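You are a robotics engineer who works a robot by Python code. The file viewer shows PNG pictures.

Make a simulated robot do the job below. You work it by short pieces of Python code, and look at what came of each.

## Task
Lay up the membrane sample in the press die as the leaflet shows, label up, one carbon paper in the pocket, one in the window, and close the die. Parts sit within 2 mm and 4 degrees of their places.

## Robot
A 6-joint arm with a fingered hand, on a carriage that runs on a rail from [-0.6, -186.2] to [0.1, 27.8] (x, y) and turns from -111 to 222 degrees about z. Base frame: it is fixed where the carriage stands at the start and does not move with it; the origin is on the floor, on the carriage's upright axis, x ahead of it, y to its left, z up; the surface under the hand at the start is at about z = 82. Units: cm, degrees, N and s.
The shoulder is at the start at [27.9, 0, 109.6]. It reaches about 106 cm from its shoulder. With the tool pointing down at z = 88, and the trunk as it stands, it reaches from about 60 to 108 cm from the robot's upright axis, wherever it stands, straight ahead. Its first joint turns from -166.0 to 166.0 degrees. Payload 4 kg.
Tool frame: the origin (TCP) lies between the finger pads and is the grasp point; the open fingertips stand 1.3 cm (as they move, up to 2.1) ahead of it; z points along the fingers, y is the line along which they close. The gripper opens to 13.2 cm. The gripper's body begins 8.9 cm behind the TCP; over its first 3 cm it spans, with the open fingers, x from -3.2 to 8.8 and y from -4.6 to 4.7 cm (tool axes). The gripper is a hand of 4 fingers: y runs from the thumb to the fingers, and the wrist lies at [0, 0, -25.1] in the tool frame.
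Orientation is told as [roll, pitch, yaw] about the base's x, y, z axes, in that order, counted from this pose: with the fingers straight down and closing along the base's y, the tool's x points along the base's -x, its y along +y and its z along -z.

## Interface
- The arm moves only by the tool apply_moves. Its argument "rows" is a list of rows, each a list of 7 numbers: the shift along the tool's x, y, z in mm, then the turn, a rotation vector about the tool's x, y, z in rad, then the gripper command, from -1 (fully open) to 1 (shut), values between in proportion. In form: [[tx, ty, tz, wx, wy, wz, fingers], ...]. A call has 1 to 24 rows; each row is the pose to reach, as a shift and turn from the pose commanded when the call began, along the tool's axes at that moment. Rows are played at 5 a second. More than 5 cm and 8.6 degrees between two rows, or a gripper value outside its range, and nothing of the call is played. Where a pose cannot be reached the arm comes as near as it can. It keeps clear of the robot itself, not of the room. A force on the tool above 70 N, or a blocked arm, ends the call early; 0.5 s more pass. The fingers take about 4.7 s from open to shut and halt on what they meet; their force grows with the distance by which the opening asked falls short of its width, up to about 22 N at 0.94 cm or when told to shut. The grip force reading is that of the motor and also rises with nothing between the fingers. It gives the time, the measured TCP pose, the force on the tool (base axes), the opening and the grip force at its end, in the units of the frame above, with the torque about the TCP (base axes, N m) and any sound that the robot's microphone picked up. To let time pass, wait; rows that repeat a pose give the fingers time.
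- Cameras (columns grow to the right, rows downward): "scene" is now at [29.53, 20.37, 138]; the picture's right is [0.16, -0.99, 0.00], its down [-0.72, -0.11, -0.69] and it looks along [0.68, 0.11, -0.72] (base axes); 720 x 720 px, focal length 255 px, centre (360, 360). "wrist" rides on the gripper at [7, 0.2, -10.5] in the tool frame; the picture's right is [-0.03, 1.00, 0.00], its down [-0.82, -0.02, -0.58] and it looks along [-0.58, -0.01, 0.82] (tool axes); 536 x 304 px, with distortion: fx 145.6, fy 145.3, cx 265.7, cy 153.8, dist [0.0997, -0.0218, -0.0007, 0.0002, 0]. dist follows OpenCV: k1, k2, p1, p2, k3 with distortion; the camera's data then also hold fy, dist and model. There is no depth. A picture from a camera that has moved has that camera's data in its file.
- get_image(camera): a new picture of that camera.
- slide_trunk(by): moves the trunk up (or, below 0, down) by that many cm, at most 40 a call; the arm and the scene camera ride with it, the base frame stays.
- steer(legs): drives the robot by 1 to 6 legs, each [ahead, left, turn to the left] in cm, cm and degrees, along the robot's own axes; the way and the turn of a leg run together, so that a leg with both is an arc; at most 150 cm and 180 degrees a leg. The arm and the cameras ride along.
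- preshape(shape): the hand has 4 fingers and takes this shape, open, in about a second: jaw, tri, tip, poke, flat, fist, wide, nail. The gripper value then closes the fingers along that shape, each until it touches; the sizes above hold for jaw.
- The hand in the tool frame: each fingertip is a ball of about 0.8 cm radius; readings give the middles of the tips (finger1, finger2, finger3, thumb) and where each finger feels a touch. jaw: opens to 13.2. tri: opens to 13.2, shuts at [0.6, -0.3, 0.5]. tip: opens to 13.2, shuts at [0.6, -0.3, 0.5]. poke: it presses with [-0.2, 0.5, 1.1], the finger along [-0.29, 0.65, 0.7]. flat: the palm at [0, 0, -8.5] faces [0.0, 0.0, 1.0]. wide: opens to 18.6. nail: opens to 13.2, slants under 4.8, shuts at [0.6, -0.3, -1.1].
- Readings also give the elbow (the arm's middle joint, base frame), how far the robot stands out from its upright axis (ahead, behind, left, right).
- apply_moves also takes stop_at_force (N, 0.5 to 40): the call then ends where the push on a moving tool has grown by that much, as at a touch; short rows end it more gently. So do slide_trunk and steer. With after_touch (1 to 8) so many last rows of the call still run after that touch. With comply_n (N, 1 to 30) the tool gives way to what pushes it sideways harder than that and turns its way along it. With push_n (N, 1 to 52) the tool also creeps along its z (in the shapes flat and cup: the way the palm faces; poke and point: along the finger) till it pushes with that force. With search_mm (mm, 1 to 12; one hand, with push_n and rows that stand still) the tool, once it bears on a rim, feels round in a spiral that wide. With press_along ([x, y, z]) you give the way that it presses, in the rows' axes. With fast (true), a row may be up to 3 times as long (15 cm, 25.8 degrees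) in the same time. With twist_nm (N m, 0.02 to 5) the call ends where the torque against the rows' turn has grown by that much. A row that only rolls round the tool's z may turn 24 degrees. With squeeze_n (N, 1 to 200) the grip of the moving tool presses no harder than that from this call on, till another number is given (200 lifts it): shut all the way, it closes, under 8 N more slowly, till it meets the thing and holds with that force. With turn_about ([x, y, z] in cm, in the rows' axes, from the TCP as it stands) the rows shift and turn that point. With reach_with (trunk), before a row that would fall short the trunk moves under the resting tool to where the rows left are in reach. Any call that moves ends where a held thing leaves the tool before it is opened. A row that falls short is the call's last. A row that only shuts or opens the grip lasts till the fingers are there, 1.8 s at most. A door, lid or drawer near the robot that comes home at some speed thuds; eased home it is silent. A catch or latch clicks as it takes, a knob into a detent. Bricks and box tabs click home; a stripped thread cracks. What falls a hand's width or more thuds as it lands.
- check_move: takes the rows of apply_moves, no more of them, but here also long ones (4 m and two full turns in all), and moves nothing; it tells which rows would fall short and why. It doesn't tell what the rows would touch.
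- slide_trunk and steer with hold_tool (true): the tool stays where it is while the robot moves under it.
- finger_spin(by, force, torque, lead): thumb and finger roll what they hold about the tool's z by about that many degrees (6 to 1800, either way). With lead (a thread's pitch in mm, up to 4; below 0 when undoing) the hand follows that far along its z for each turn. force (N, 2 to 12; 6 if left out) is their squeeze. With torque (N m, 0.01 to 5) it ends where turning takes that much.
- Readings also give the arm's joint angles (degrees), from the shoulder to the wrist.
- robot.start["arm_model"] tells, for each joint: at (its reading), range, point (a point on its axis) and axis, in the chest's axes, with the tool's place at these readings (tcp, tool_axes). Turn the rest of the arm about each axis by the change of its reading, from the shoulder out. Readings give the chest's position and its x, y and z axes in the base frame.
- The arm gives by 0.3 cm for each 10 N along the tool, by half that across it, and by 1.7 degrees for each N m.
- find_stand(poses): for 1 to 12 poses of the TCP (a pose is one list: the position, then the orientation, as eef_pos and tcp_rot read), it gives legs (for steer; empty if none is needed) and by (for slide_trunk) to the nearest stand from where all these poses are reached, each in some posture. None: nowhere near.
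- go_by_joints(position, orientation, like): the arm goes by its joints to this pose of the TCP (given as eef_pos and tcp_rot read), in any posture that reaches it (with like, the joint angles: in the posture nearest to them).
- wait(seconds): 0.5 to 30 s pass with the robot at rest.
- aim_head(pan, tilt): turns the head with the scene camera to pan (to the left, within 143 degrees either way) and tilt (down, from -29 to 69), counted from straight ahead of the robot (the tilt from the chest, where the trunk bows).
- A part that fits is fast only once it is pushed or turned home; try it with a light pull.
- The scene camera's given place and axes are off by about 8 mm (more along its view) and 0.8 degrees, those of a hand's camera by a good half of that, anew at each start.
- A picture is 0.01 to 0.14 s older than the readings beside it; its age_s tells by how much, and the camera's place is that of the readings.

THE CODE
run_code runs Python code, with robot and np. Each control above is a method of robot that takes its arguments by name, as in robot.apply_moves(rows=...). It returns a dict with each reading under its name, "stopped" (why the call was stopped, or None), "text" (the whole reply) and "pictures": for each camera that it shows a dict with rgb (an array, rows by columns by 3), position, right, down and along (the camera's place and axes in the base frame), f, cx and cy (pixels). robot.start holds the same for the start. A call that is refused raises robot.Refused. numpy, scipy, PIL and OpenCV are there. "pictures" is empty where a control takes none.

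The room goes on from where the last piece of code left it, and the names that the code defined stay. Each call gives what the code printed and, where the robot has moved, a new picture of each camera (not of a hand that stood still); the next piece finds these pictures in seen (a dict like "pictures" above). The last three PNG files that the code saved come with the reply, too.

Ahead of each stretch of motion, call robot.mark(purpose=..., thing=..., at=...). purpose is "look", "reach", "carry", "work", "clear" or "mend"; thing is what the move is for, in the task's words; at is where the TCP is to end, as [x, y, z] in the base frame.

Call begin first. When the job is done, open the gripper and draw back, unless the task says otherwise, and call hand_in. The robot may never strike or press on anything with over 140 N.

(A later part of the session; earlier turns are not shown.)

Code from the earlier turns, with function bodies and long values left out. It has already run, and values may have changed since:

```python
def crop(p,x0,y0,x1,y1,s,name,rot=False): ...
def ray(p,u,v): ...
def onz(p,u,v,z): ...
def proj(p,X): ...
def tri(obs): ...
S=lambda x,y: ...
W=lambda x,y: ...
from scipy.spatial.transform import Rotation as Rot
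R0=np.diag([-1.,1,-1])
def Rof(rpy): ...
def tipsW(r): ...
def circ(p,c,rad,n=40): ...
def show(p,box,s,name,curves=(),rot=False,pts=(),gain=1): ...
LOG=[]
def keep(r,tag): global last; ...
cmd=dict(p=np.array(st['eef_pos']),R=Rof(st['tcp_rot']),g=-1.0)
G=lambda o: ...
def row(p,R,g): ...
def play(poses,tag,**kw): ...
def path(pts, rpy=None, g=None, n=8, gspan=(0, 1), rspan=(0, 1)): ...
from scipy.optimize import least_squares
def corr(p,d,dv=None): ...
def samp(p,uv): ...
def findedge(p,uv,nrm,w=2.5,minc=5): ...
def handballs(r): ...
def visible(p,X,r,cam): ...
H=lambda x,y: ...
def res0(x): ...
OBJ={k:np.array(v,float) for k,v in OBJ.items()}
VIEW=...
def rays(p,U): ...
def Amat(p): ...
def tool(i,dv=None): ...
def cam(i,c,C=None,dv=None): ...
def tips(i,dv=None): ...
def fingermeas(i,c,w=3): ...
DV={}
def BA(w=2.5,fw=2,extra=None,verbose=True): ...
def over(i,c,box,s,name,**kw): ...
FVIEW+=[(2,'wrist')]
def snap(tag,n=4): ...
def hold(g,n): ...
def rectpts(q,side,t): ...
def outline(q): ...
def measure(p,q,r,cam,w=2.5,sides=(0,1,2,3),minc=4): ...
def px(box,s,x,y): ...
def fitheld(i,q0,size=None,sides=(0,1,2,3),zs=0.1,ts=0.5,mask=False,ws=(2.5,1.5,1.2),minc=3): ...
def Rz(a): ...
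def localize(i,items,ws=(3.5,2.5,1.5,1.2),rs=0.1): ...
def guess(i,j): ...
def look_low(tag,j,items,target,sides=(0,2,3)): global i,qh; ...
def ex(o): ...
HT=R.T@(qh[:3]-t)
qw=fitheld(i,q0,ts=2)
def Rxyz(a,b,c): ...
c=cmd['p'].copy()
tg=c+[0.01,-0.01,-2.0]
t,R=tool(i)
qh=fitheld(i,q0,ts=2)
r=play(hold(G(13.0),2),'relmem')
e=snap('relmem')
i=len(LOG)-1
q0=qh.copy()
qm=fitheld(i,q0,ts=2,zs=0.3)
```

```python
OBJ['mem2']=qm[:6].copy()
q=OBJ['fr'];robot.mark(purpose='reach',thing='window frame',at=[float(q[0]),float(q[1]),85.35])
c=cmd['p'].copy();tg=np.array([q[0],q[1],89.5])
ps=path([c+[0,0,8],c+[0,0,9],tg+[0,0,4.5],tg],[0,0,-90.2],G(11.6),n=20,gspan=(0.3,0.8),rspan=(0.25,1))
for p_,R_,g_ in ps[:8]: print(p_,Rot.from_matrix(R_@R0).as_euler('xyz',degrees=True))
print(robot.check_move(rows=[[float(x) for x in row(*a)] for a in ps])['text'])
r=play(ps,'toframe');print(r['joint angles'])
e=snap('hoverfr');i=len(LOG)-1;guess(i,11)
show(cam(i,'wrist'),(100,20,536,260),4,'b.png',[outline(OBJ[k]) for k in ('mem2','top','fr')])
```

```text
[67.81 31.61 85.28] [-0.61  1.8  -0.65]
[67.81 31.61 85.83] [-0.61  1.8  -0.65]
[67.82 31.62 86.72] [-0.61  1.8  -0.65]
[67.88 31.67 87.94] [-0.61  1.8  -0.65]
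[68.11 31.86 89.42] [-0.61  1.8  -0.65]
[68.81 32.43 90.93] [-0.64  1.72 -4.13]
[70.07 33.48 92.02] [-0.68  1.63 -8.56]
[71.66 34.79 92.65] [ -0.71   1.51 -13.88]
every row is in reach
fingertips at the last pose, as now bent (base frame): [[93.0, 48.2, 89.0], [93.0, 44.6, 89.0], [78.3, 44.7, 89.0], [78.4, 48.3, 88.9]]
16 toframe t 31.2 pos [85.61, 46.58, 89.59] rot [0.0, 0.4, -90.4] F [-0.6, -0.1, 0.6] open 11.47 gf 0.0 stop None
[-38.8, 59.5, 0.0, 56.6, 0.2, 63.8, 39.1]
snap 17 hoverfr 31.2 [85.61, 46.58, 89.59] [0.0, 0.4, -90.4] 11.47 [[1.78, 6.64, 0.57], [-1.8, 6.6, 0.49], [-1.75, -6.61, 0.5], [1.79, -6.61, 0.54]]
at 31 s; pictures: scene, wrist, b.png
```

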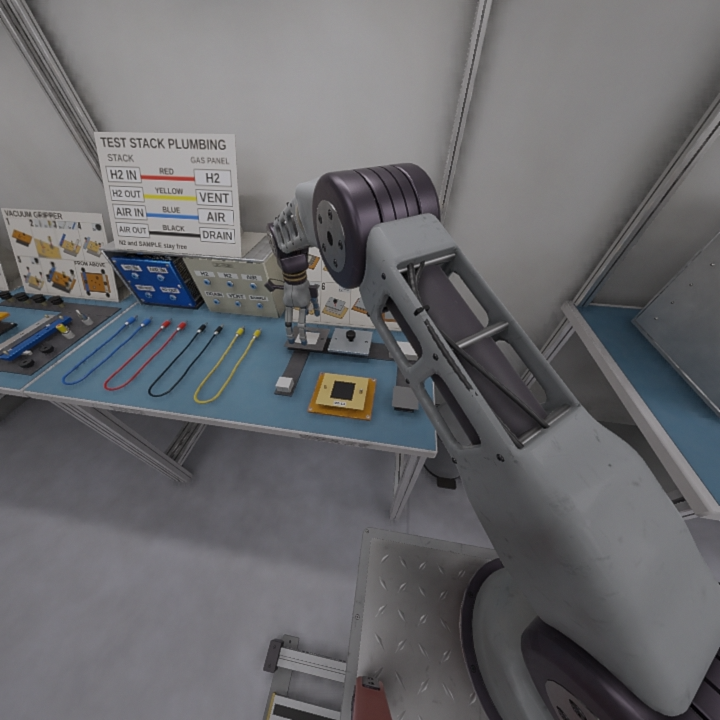

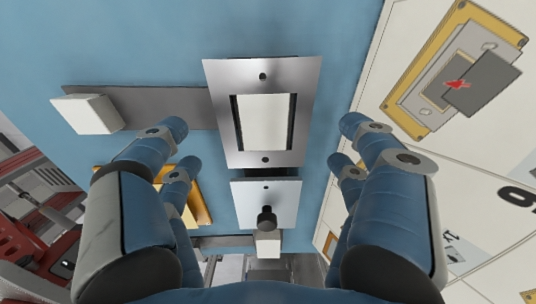

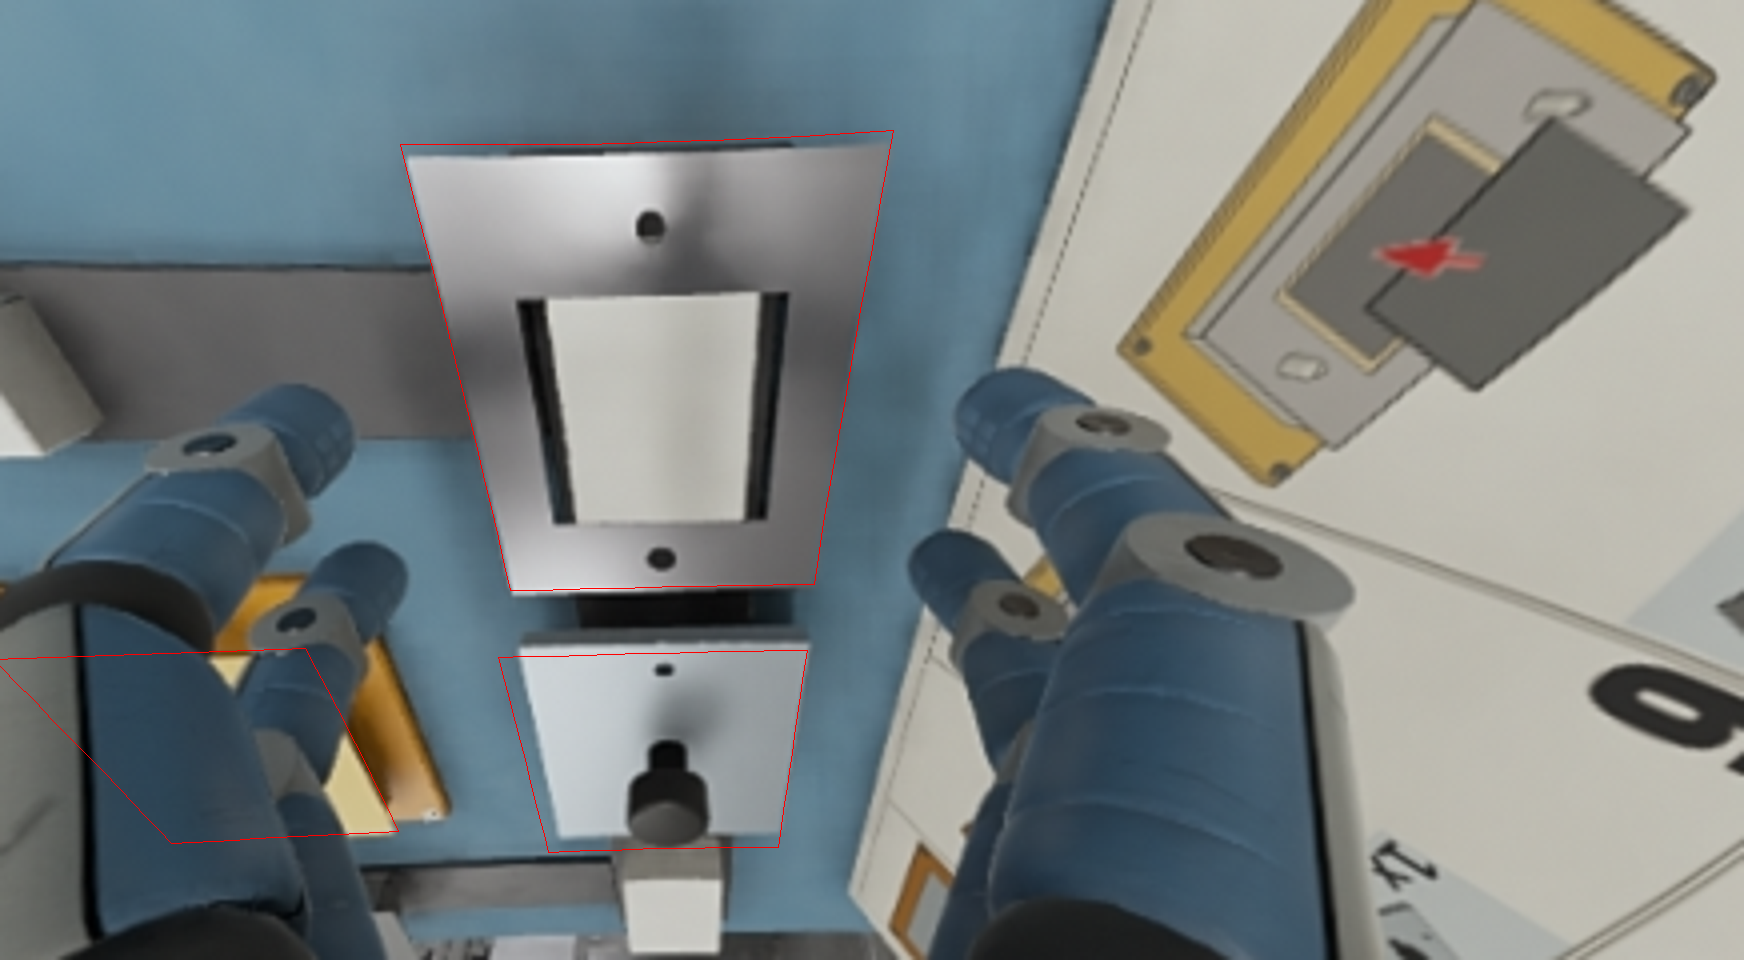

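```python
DV[17][:3]+=[0,0.25,0];localize(17,['fr'])
p=cam(17,'wrist');cs=np.array([onz(p,*px((100,20),4,*q),OBJ['fr'][2]) for q in((516,300),(790,291),(768,520),(553,524))]);print(cs,cs.mean(0))
OBJ['fw']=OBJ['fr'].copy();OBJ['fw'][3:5]=(cs[1,0]+cs[2,0]-cs[0,0]-cs[3,0])/2,(cs[0,1]+cs[1,1]-cs[2,1]-cs[3,1])/2
for a,b in (((519,646),(1731,273)),((809,640),(1403,664)),((557,837),(1096,302))): print(tri([(p,*px((100,20),4,*a)),(cam(11,'wrist'),*px((100,0),4,*b))]))
VIEW[(17,'wrist')]=['fr','fw'];VIEW[(12,'wrist')]=['mem','mw'];FVIEW+=[(17,'wrist')]
_ex=ex
def ex2(o): return np.r_[_ex(o),(o['fw'][[0,1,2,5]]-o['fr'][[0,1,2,5]])/0.02]
BA(w=2,verbose=None,extra=ex2);BA(w=1.2,extra=ex2,verbose=False)
t,R=tool(17);print('fr in tool',R.T@(OBJ['fr'][:3]-t),OBJ['fr'][:3]-t,Rot.from_matrix(R@R0).as_euler('xyz',degrees=True))
for k,n_ in ((2,'pL'),(12,'mem'),(5,'die')): t,R=tool(k);print(n_,R.T@(OBJ[n_][:3]-t))
over(17,'wrist',(160,40,370,240),6,'a.png')
```

```text
fr [(0, 39, 0.06), (1, 40, 0.02), (2, 40, -0.02), (3, 40, -0.02)] 0.1
dv [ 0.06  0.08 -0.03  0.01 -0.02 -0.01] tool [85.75 46.62 89.59] [ -0.07   0.29 -90.37] minus cmd [-0.02  0.16  0.09]
[[82.51 49.72 84.6 ]
 [89.06 49.74 84.6 ]
 [89.07 43.19 84.6 ]
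 [82.46 43.25 84.6 ]] [85.77 46.48 84.6 ]
(array([80.77, 38.8 , 85.34]), [0.04, 0.04])
(array([90.64, 38.81, 85.41]), [0.02, 0.02])
(array([80.63, 26.75, 85.33]), [0.05, 0.05])
wrist [ 0.16 -0.1   0.58 -0.28  0.42 -0.05] [0.02 0.03 0.05 0.07 0.08 0.08] scene [-1.08  0.02  0.08 -0.57  0.43  0.16] fr 0.8477167504383412
die [67.77 31.57 84.19  8.38 11.61 -0.23] [0.04 0.04 0.07 0.03 0.03 0.12]
fr [85.73 46.44 84.61 10.02 12.01 -0.16] [0.06 0.05 0.07 0.03 0.03 0.14]
fw [85.73 46.46 84.61  6.52  6.51 -0.16] [0.06 0.05 0.07 0.03 0.03 0.14]
mem [85.17 17.33 84.62 10.1  12.13 -0.32] [0.07 0.06 0.07 0.04 0.05 0.13]
mw [85.17 17.33 84.63  5.81  5.81 -0.32] [0.07 0.06 0.07 0.03 0.03 0.13]
pL [67.83 47.53 84.62  6.41  6.4  -0.17] [0.05 0.05 0.07 0.02 0.02 0.16]
pR [67.76 15.59 84.63  6.4   6.41  0.01] [0.06 0.06 0.07 0.02 0.02 0.18]
pk [67.77 31.58 84.17  6.51  6.49 -0.23] [0.04 0.04 0.07 0.02 0.02 0.12]
sL [62.01 38.86 82.67  0.82  0.    0.  ] [0.04 0.04 0.07 0.01 2.   2.  ]
sR [61.98 24.33 82.67  0.8  -0.   -0.  ] [0.05 0.05 0.07 0.01 2.   2.  ]
0 dv [ 0.03 -0.03 -0.04 -0.01 -0.1   0.04] tool [ 62.46  41.42 113.51] minus cmd [ 0.03 -0.   -0.02]
1 dv [-0.04 -0.09  0.02  0.    0.05  0.02] tool [67.57 46.87 92.45] minus cmd [ 0.07 -0.03 -0.05]
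2 dv [ 0.11  0.04  0.05 -0.1  -0.    0.01] tool [67.71 47.47 85.29] minus cmd [-0.08 -0.08 -0.01]
4 dv [ 0.11  0.04  0.    0.11  0.02 -0.04] tool [67.71 31.71 87.5 ] minus cmd [-0.01  0.02 -0.1 ]
5 dv [-0.11 -0.15 -0.09 -0.01  0.01 -0.01] tool [67.69 31.61 85.82] minus cmd [0.03 0.05 0.07]
11 dv [-0.09  0.16  0.05  0.04 -0.01 -0.01] tool [84.91 17.52 89.52] minus cmd [-0.01 -0.01  0.02]
12 dv [-0.03 -0.03  0.03 -0.01  0.    0.02] tool [85.22 17.31 85.26] minus cmd [ 0.02 -0.04  0.  ]
17 dv [ 0.02  0.04 -0.03  0.   -0.01 -0.01] tool [85.72 46.59 89.59] minus cmd [-0.05  0.13  0.09]
fr in tool [-0.17  0.02  4.97] [ 0.02 -0.14 -4.97] [ -0.07   0.28 -90.36]
pL [-0.12  0.06  0.67]
mem [0.05 0.03 0.65]
die [-0.08 -0.04  1.63]
at 31 s; pictures: a.png
```

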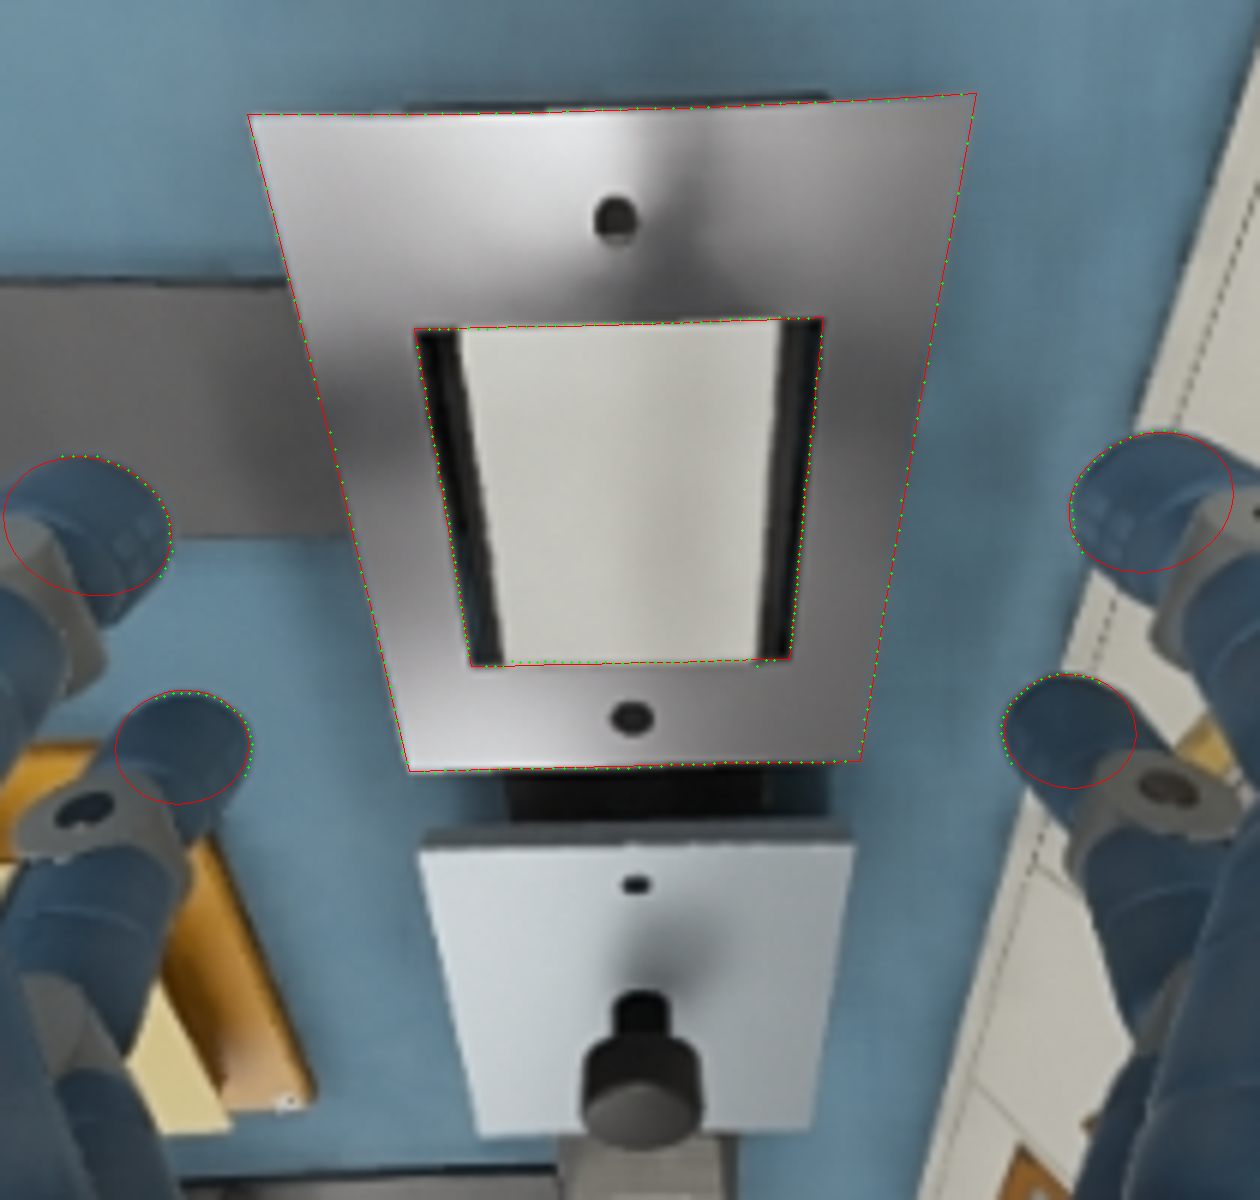

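```python
c=cmd['p'].copy();tg=c+[0.0,-0.08,-4.1]
r=play(path([tg],Rxyz(0.05,-0.2,0.1)@cmd['R'],G(11.2),n=6),'downfr');print(r.get('touch'))
e=snap('atfr');i=len(LOG)-1;guess(i,17);localize(i,['fr','fw'])
t,R=tool(i);print('fr in tool',R.T@(OBJ['fr'][:3]-t))
show(cam(i,'wrist'),(120,40,420,220),6,'a.png',localize.C,pts=localize.U)
```

```text
17 downfr t 32.7 pos [85.74, 46.41, 85.41] rot [-0.1, 0.3, -90.4] F [-0.1, 0.4, 0.5] open 11.21 gf 0.0 stop None
None
snap 18 atfr 32.7 [85.74, 46.41, 85.41] [-0.1, 0.3, -90.4] 11.21 [[1.84, 6.38, 0.51], [-1.84, 6.4, 0.58], [-1.84, -6.39, 0.5], [1.8, -6.38, 0.58]]
   fr [(0, 40, 0.03), (1, 40, 0.04), (2, 40, -0.02), (3, 40, 0.08)] 0.11
   fw [(0, 40, -0.06), (1, 40, -0.06), (2, 40, 0.27), (3, 40, -0.06)] 0.15
dv [-0.06  0.13  0.05  0.01 -0.02  0.03] tool [85.78 46.47 85.42] [ -0.15   0.24 -90.29] minus cmd [0.01 0.09 0.02]
fr in tool [-0.03 -0.05  0.81]
at 33 s; pictures: scene, wrist, a.png
```

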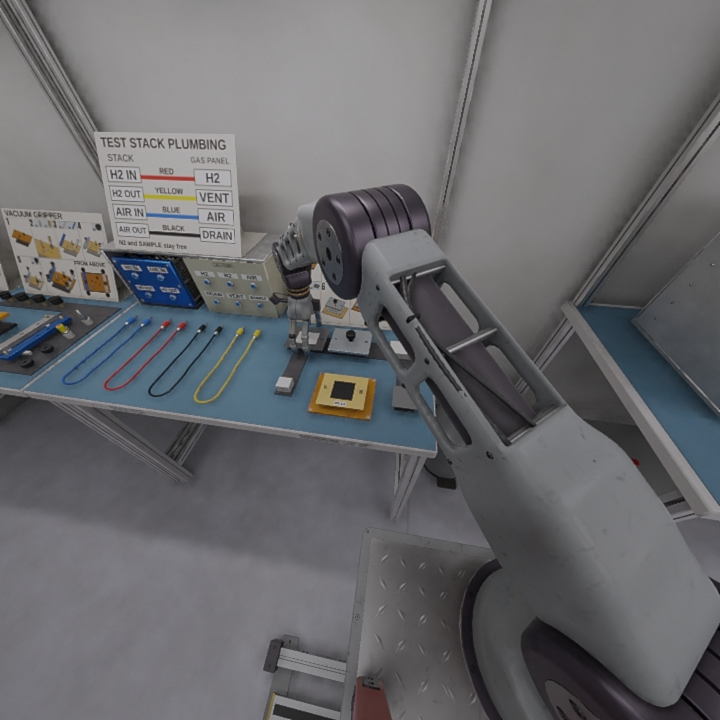

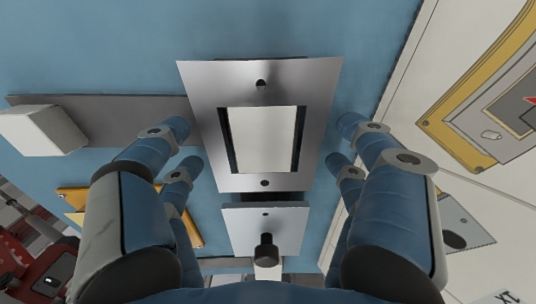

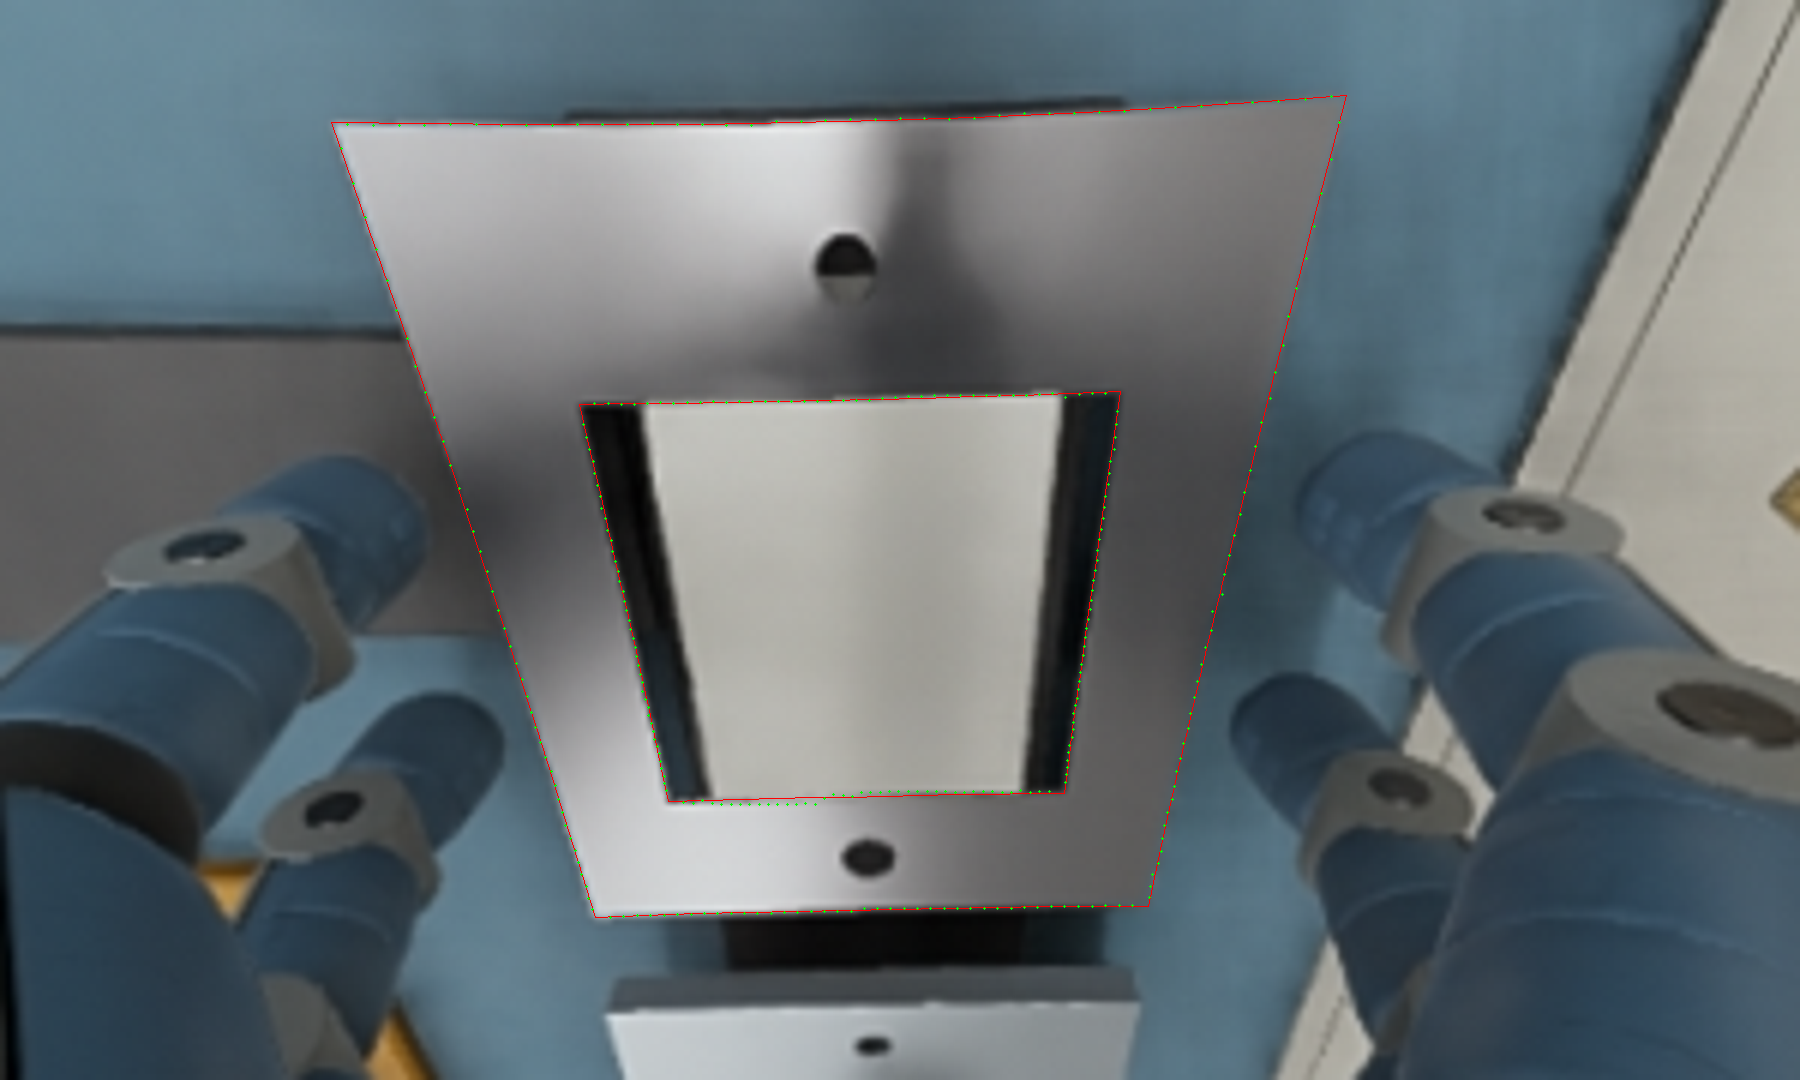

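```python
r=play(hold(G(9.3),3),'gripfr',squeeze_n=3);print(r.get('touch'))
e=snap('gripfr');i=len(LOG)-1;guess(i,18);DV[i][3:]=DV[18][3:]
qh=fitheld(i,OBJ['fr'],ts=2);t,R=tool(i);HT=R.T@(qh[:3]-t);print(HT)
```

```text
18 gripfr t 34.3 pos [85.78, 46.44, 85.54] rot [-0.1, 0.3, -90.4] F [0.9, -0.5, 1.8] open 9.61 gf 2.8 stop None
[[1.88, 4.84, 0.73], [-1.81, 4.93, 0.69], [-1.85, -5.1, 0.67], [1.79, -5.13, 0.63]]
snap 19 gripfr 34.3 [85.78, 46.44, 85.54] [-0.1, 0.3, -90.4] 9.61 [[1.9, 5.48, 0.54], [-1.78, 5.57, 0.52], [-1.82, -5.73, 0.45], [1.77, -5.67, 0.54]]
fit [85.72 46.43 84.53 10.02 12.01  0.07 -0.02  0.09] [(0, 37, 0.0), (1, 36, 0.07), (2, 40, -0.04), (3, 40, -0.01)]
[-0.05 -0.06  0.89]
at 34 s; pictures: scene, wrist
```

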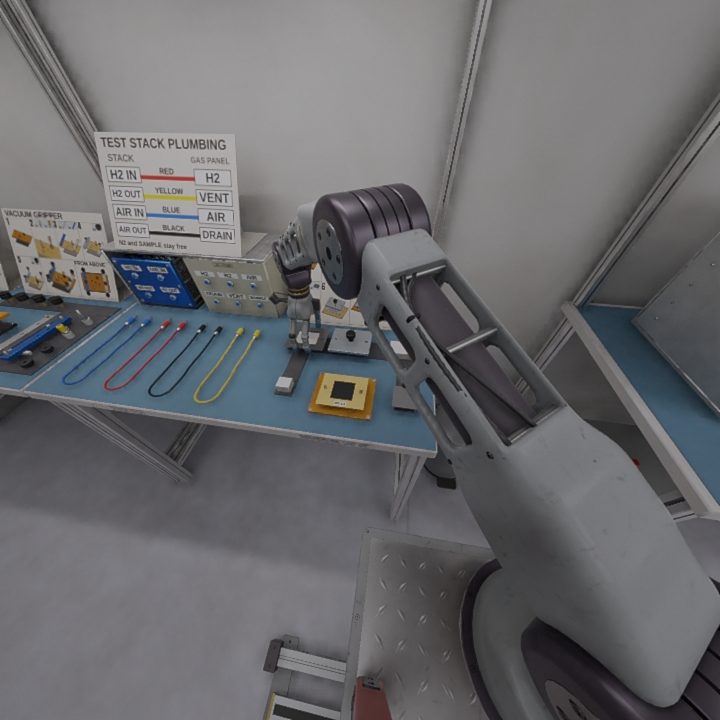

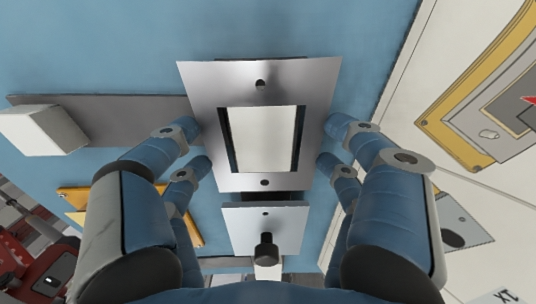

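```python
robot.mark(purpose='carry',thing='window frame',at=[67.85,31.6,85.4])
r=play(path([cmd['p']+[0,0,0.8]],n=3),'liftfr');print(r.get('touch'))
tz=[t[2] for t in (r.get('touch') or []) if t]
if len(tz)==4 and np.mean(tz)<0.8:
    c=cmd['p'].copy();tg=np.array([67.83,31.58,87.3])
    r=play(path([c+[0,0,4.5],c+[-2,-0.5,5.5],tg+[0,0,4],tg],n=14),'carryfr');print(r.get('touch'))
    e=snap('abovefr');i=len(LOG)-1;guess(i,14)
    OBJ['sFL']=np.r_[2*OBJ['die'][:2]-OBJ['sR'][:2],OBJ['sR'][2:]];OBJ['sFR']=np.r_[2*OBJ['die'][:2]-OBJ['sL'][:2],OBJ['sL'][2:]]
    OBJ['mw2']=OBJ['mem2'].copy();OBJ['mw2'][3:5]=5.81
    localize(i,['sL','sFL','pR'])
    t,R=tool(i);q0=qh.copy();q0[:3]=t+R@HT;qh=fitheld(i,q0,ts=2);HT=R.T@(qh[:3]-t);print(HT,OBJ['pk']-qh[:6])
    show(cam(i,'wrist'),(120,20,420,230),6,'b.png',[outline(qh),outline(OBJ['mw2'])]+localize.C,pts=localize.U)
```

```text
19 liftfr t 35.4 pos [85.74, 46.36, 86.35] rot [-0.1, 0.3, -90.4] F [0.0, 0.9, -0.1] open 9.05 gf 0.1 stop stopped in row 3: the held thing left the tool; the commanded pose is now the measured one
None
at 35 s; pictures: scene, wrist
```

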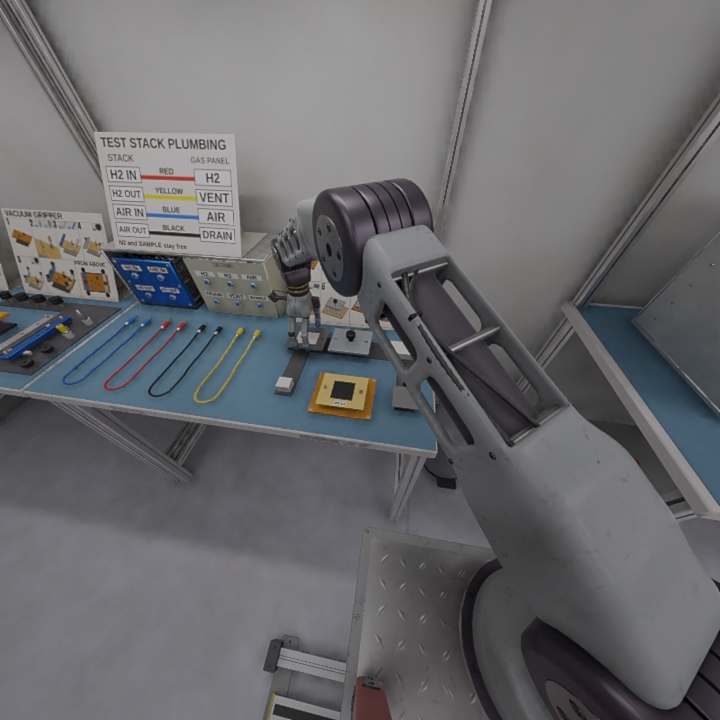

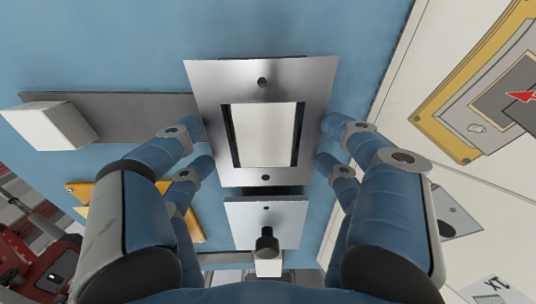

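```python
print(r['text'])
e=snap('slipfr');i=len(LOG)-1;DV[i]=np.zeros(6)
OBJ['top']=np.array([85.68,32.78,85.35,10,12,-0.2])
qt=fitheld(18,OBJ['top'],zs=0.1,ts=0.1);OBJ['top']=qt[:6]
localize(i,['top'])
q=fitheld(i,OBJ['fr'],zs=0.3,ts=0.2,ws=(3.5,2.5,1.5,1.2));t,R=tool(i);print(R.T@(q[:3]-t),q[:3]-t)
show(cam(i,'wrist'),(120,40,420,270),5,'a.png',[outline(q)]+localize.C)
```

```text
t: 35.4
eef_pos: [85.74, 46.36, 86.35]
tcp_rot: [-0.1, 0.3, -90.4]
contact_force: [0.0, 0.9, -0.1]
torque: [0.0, -0.01, -0.05]
opening: 9.05
gripper_force: 0.1
shape: jaw
fingertips: [[1.81, 5.23, 0.48], [-1.85, 5.29, 0.49], [-1.82, -5.37, 0.56], [1.9, -5.37, 0.63]]
joint angles: [-38.7, 61.5, 0.0, 57.6, 0.2, 60.7, 38.9]
elbow: [58.58, 24.27, 126.15]
joints allow a turn about the tool's z of: [130.0, -210.0]
trunk travel left (down, up): [-41.1, 21.7]
robot x, y, heading: [-0.23, 0.16, -0.1]
stands out: [93.0, 30.0, 55.8, 209.3]
chest position: [27.88, 0.03, 109.51]
chest axes: [[1.0, 0.0, 0.0], [0.0, 1.0, 0.0], [0.0, 0.0, 1.0]]
head pan, tilt: [9.0, 46.4]
stopped in row 3: the held thing left the tool; the commanded pose is now the measured one
snap 20 slipfr 35.4 [85.74, 46.36, 86.35] [-0.1, 0.3, -90.4] 9.05 [[1.81, 5.23, 0.48], [-1.85, 5.29, 0.49], [-1.82, -5.37, 0.56], [1.9, -5.37, 0.63]]
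fit [85.64 32.53 85.27 10.   12.   -0.42 -0.14  0.02] [(0, 33, 0.08), (1, 33, 0.11), (2, 34, -0.15), (3, 40, -0.07)]
   top [(0, 33, 0.01), (1, 33, -0.01), (2, 31, -0.05), (3, 40, -0.01)] 0.12
dv [-0.24  0.   -0.1   0.02 -0.02 -0.03] tool [85.68 46.45 86.26] [ -0.09   0.25 -90.26] minus cmd [-0.06  0.09 -0.09]
fit [85.71 46.43 84.63 10.02 12.01  0.04 -0.06  0.03] [(0, 40, 0.0), (1, 38, 0.03), (2, 40, -0.05), (3, 40, -0.01)]
[-0.03  0.04  1.63] [ 0.03 -0.03 -1.63]
at 35 s; pictures: a.png
```

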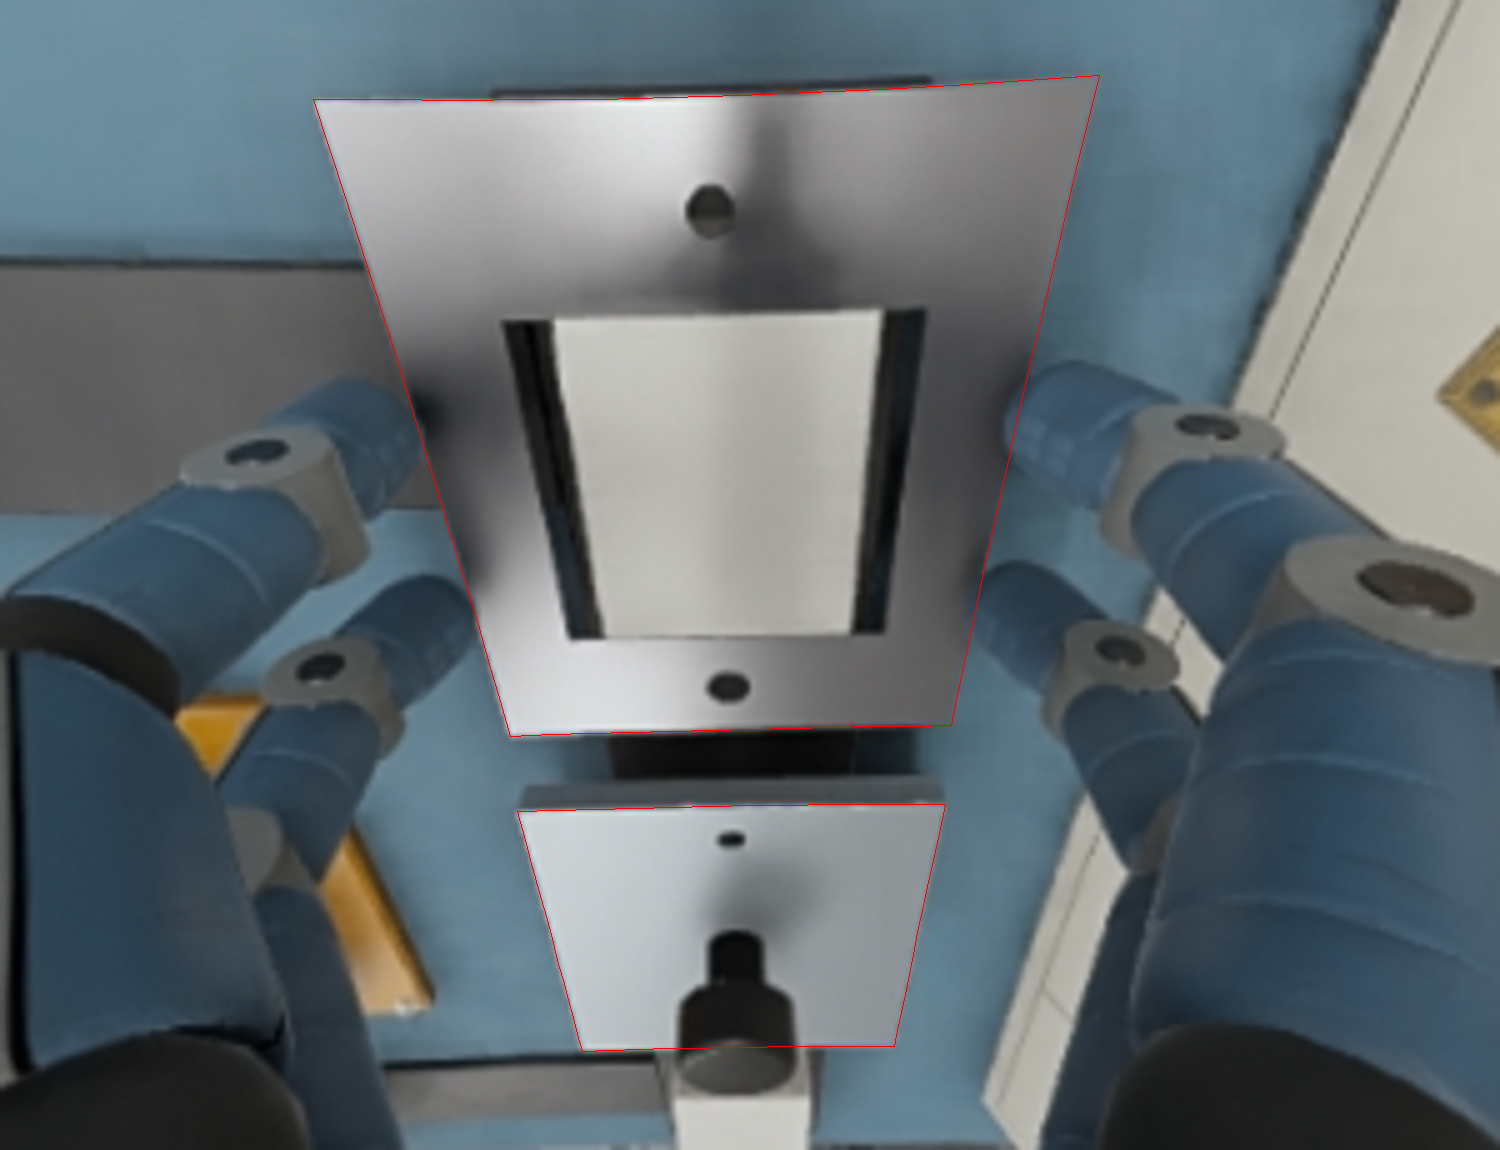

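```python
OBJ['fr1']=q[:6].copy();OBJ['fw1']=q[:6].copy();OBJ['fw1'][3:5]=OBJ['fw'][3:5]
c=cmd['p'].copy();tg=c+[0.0,0,-1.02]
robot.mark(purpose='mend',thing='window frame',at=[float(x) for x in tg])
r=play(hold(G(10.9),2)+path([tg],g=G(10.9),n=4,gspan=(0,0.01)),'redownfr',squeeze_n=2);print(r.get('touch'))
e=snap('atfr2');i=len(LOG)-1;guess(i,20);localize(i,['fr1','fw1'])
t,R=tool(i);v=R.T@(OBJ['fr1'][:3]-t);print('fr in tool',v)
if 0.52<v[2]<0.69:
    r=play(hold(G(9.3),3),'gripfr2',squeeze_n=2);print(r.get('touch'))
    e=snap('gripfr2');i=len(LOG)-1;guess(i,i-1);DV[i][3:]=DV[i-1][3:]
    qh=fitheld(i,OBJ['fr1'],ts=2);t,R=tool(i);HT=R.T@(qh[:3]-t);print(HT)
```

```text
20 redownfr t 37.6 pos [85.74, 46.41, 85.28] rot [-0.1, 0.3, -90.4] F [0.7, -0.1, -0.1] open 10.92 gf 0.1 stop None
None
snap 21 atfr2 37.6 [85.74, 46.41, 85.28] [-0.1, 0.3, -90.4] 10.92 [[1.79, 6.19, 0.6], [-1.74, 6.34, 0.46], [-1.85, -6.19, 0.51], [1.77, -6.34, 0.61]]
   fr1 [(0, 40, 0.03), (1, 40, 0.02), (2, 40, -0.08), (3, 40, 0.11)] 0.13
   fw1 [(0, 40, -0.05), (1, 40, -0.02), (2, 39, 0.11), (3, 39, -0.23)] 0.15
dv [ 0.04 -0.06  0.    0.02 -0.02  0.03] tool [85.78 46.46 85.21] [ -0.08   0.23 -90.27] minus cmd [ 0.04  0.1  -0.12]
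fr in tool [-0.04 -0.07  0.58]
21 gripfr2 t 39.0 pos [85.75, 46.42, 85.3] rot [-0.1, 0.3, -90.4] F [0.1, 0.4, 0.2] open 9.56 gf 1.6 stop None
[None, [-1.83, 5.13, -0.77], [-1.78, -4.83, 0.4], None]
snap 22 gripfr2 39.0 [85.75, 46.42, 85.3] [-0.1, 0.3, -90.4] 9.56 [[1.82, 5.55, 0.51], [-1.86, 5.39, 0.53], [-1.83, -5.46, 0.53], [1.8, -5.68, 0.57]]
fit [85.82 46.51 84.57 10.02 12.01  1.1   0.2   0.16] [(0, 27, 0.11), (1, 18, 0.02), (2, 12, -0.12), (3, 39, -0.01)]
[0.04 0.04 0.65]
at 39 s; pictures: scene, wrist
```

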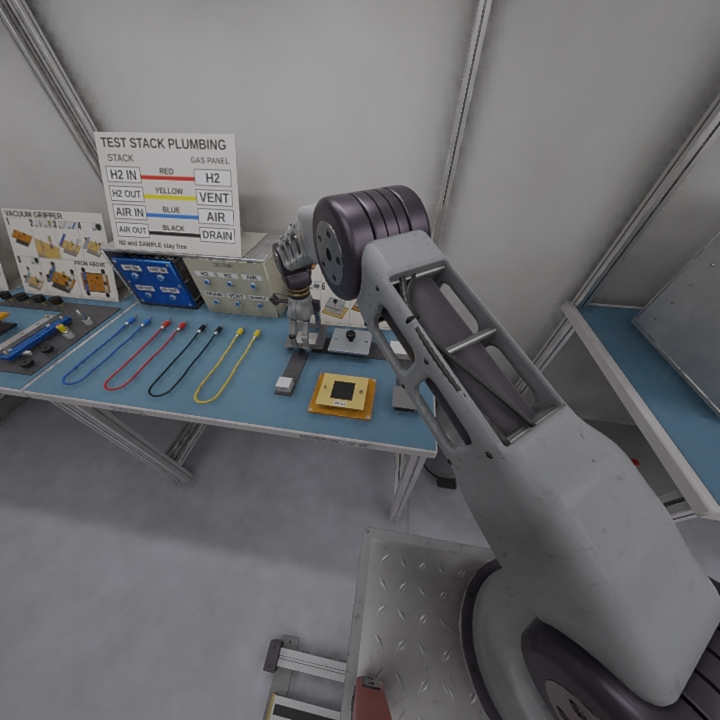

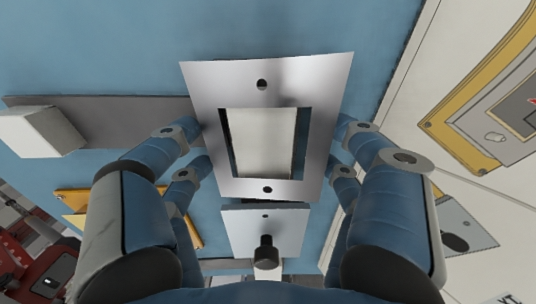

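```python
i=22;p=cam(i,'wrist')
cor=[(179,62),(354,52),(319,202),(221,196)]
def fitcorners(p,q0,cor,sg):
    def f(x):
        q=np.r_[x[:3],q0[3:5],x[3:]];Rm=Rot.from_euler('xyz',[q[6],q[7],q[5]],degrees=True).as_matrix()
        X=np.array([[a*q[3]/2,b*q[4]/2,0] for a,b in sg])@Rm.T+q[:3]
        return (proj(p,X)-np.array(cor)).ravel()
    s=least_squares(f,np.r_[q0[:3],q0[5],0,0]);print(s.fun);return np.r_[s.x[:3],q0[3:5],s.x[3:]]
q0=fitcorners(p,OBJ['fr1'],cor,[(-1,1),(1,1),(1,-1),(-1,-1)])
qh=fitheld(i,q0,ts=5,zs=0.5);t,R=tool(i);print(R.T@(qh[:3]-t))
for sd in (0,1): print((rectpts(qh,[sd,sd],[-0.3,0.3])-t)@R)
show(p,(120,40,420,230),6,'a.png',[outline(qh)])
show(LOG[i]['scene'],(260,290,380,380),12,'b.png',gain=1.5)
print(last['text'])
```

```text
[-0.02 -0.12 -0.03  0.01 -0.2   0.07  0.32  0.13]
fit [85.91 46.53 85.16 10.02 12.01  1.39 -3.23 -6.62] [(0, 40, -0.01), (1, 40, 0.01), (2, 40, -0.05), (3, 40, -0.01)]
[0.07 0.13 0.06]
[[-1.88 -4.81  0.53]
 [ 1.72 -4.89  0.75]]
[[-1.59  5.14 -0.63]
 [ 2.01  5.06 -0.42]]
t: 39.0
eef_pos: [85.75, 46.42, 85.3]
tcp_rot: [-0.1, 0.3, -90.4]
contact_force: [0.1, 0.4, 0.2]
mean force: [-0.22, -0.09, 0.19]
torque: [0.03, -0.01, 0.0]
opening: 9.56
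gripper_force: 1.6
shape: jaw
fingertips: [[1.82, 5.55, 0.51], [-1.86, 5.39, 0.53], [-1.83, -5.46, 0.53], [1.8, -5.68, 0.57]]
touch: [-, [-1.83, 5.13, -0.77], [-1.78, -4.83, 0.4], -]
joint angles: [-38.7, 62.5, 0.0, 57.3, 0.2, 60.0, 38.9]
elbow: [58.75, 24.72, 125.42]
joints allow a turn about the tool's z of: [130.0, -210.0]
trunk travel left (down, up): [-41.1, 21.7]
robot x, y, heading: [-0.23, 0.16, -0.1]
stands out: [93.1, 30.0, 55.8, 209.3]
chest position: [27.88, 0.03, 109.51]
chest axes: [[1.0, 0.0, 0.0], [0.0, 1.0, 0.0], [0.0, 0.0, 1.0]]
head pan, tilt: [9.0, 46.4]
at 39 s; pictures: a.png, b.png
```

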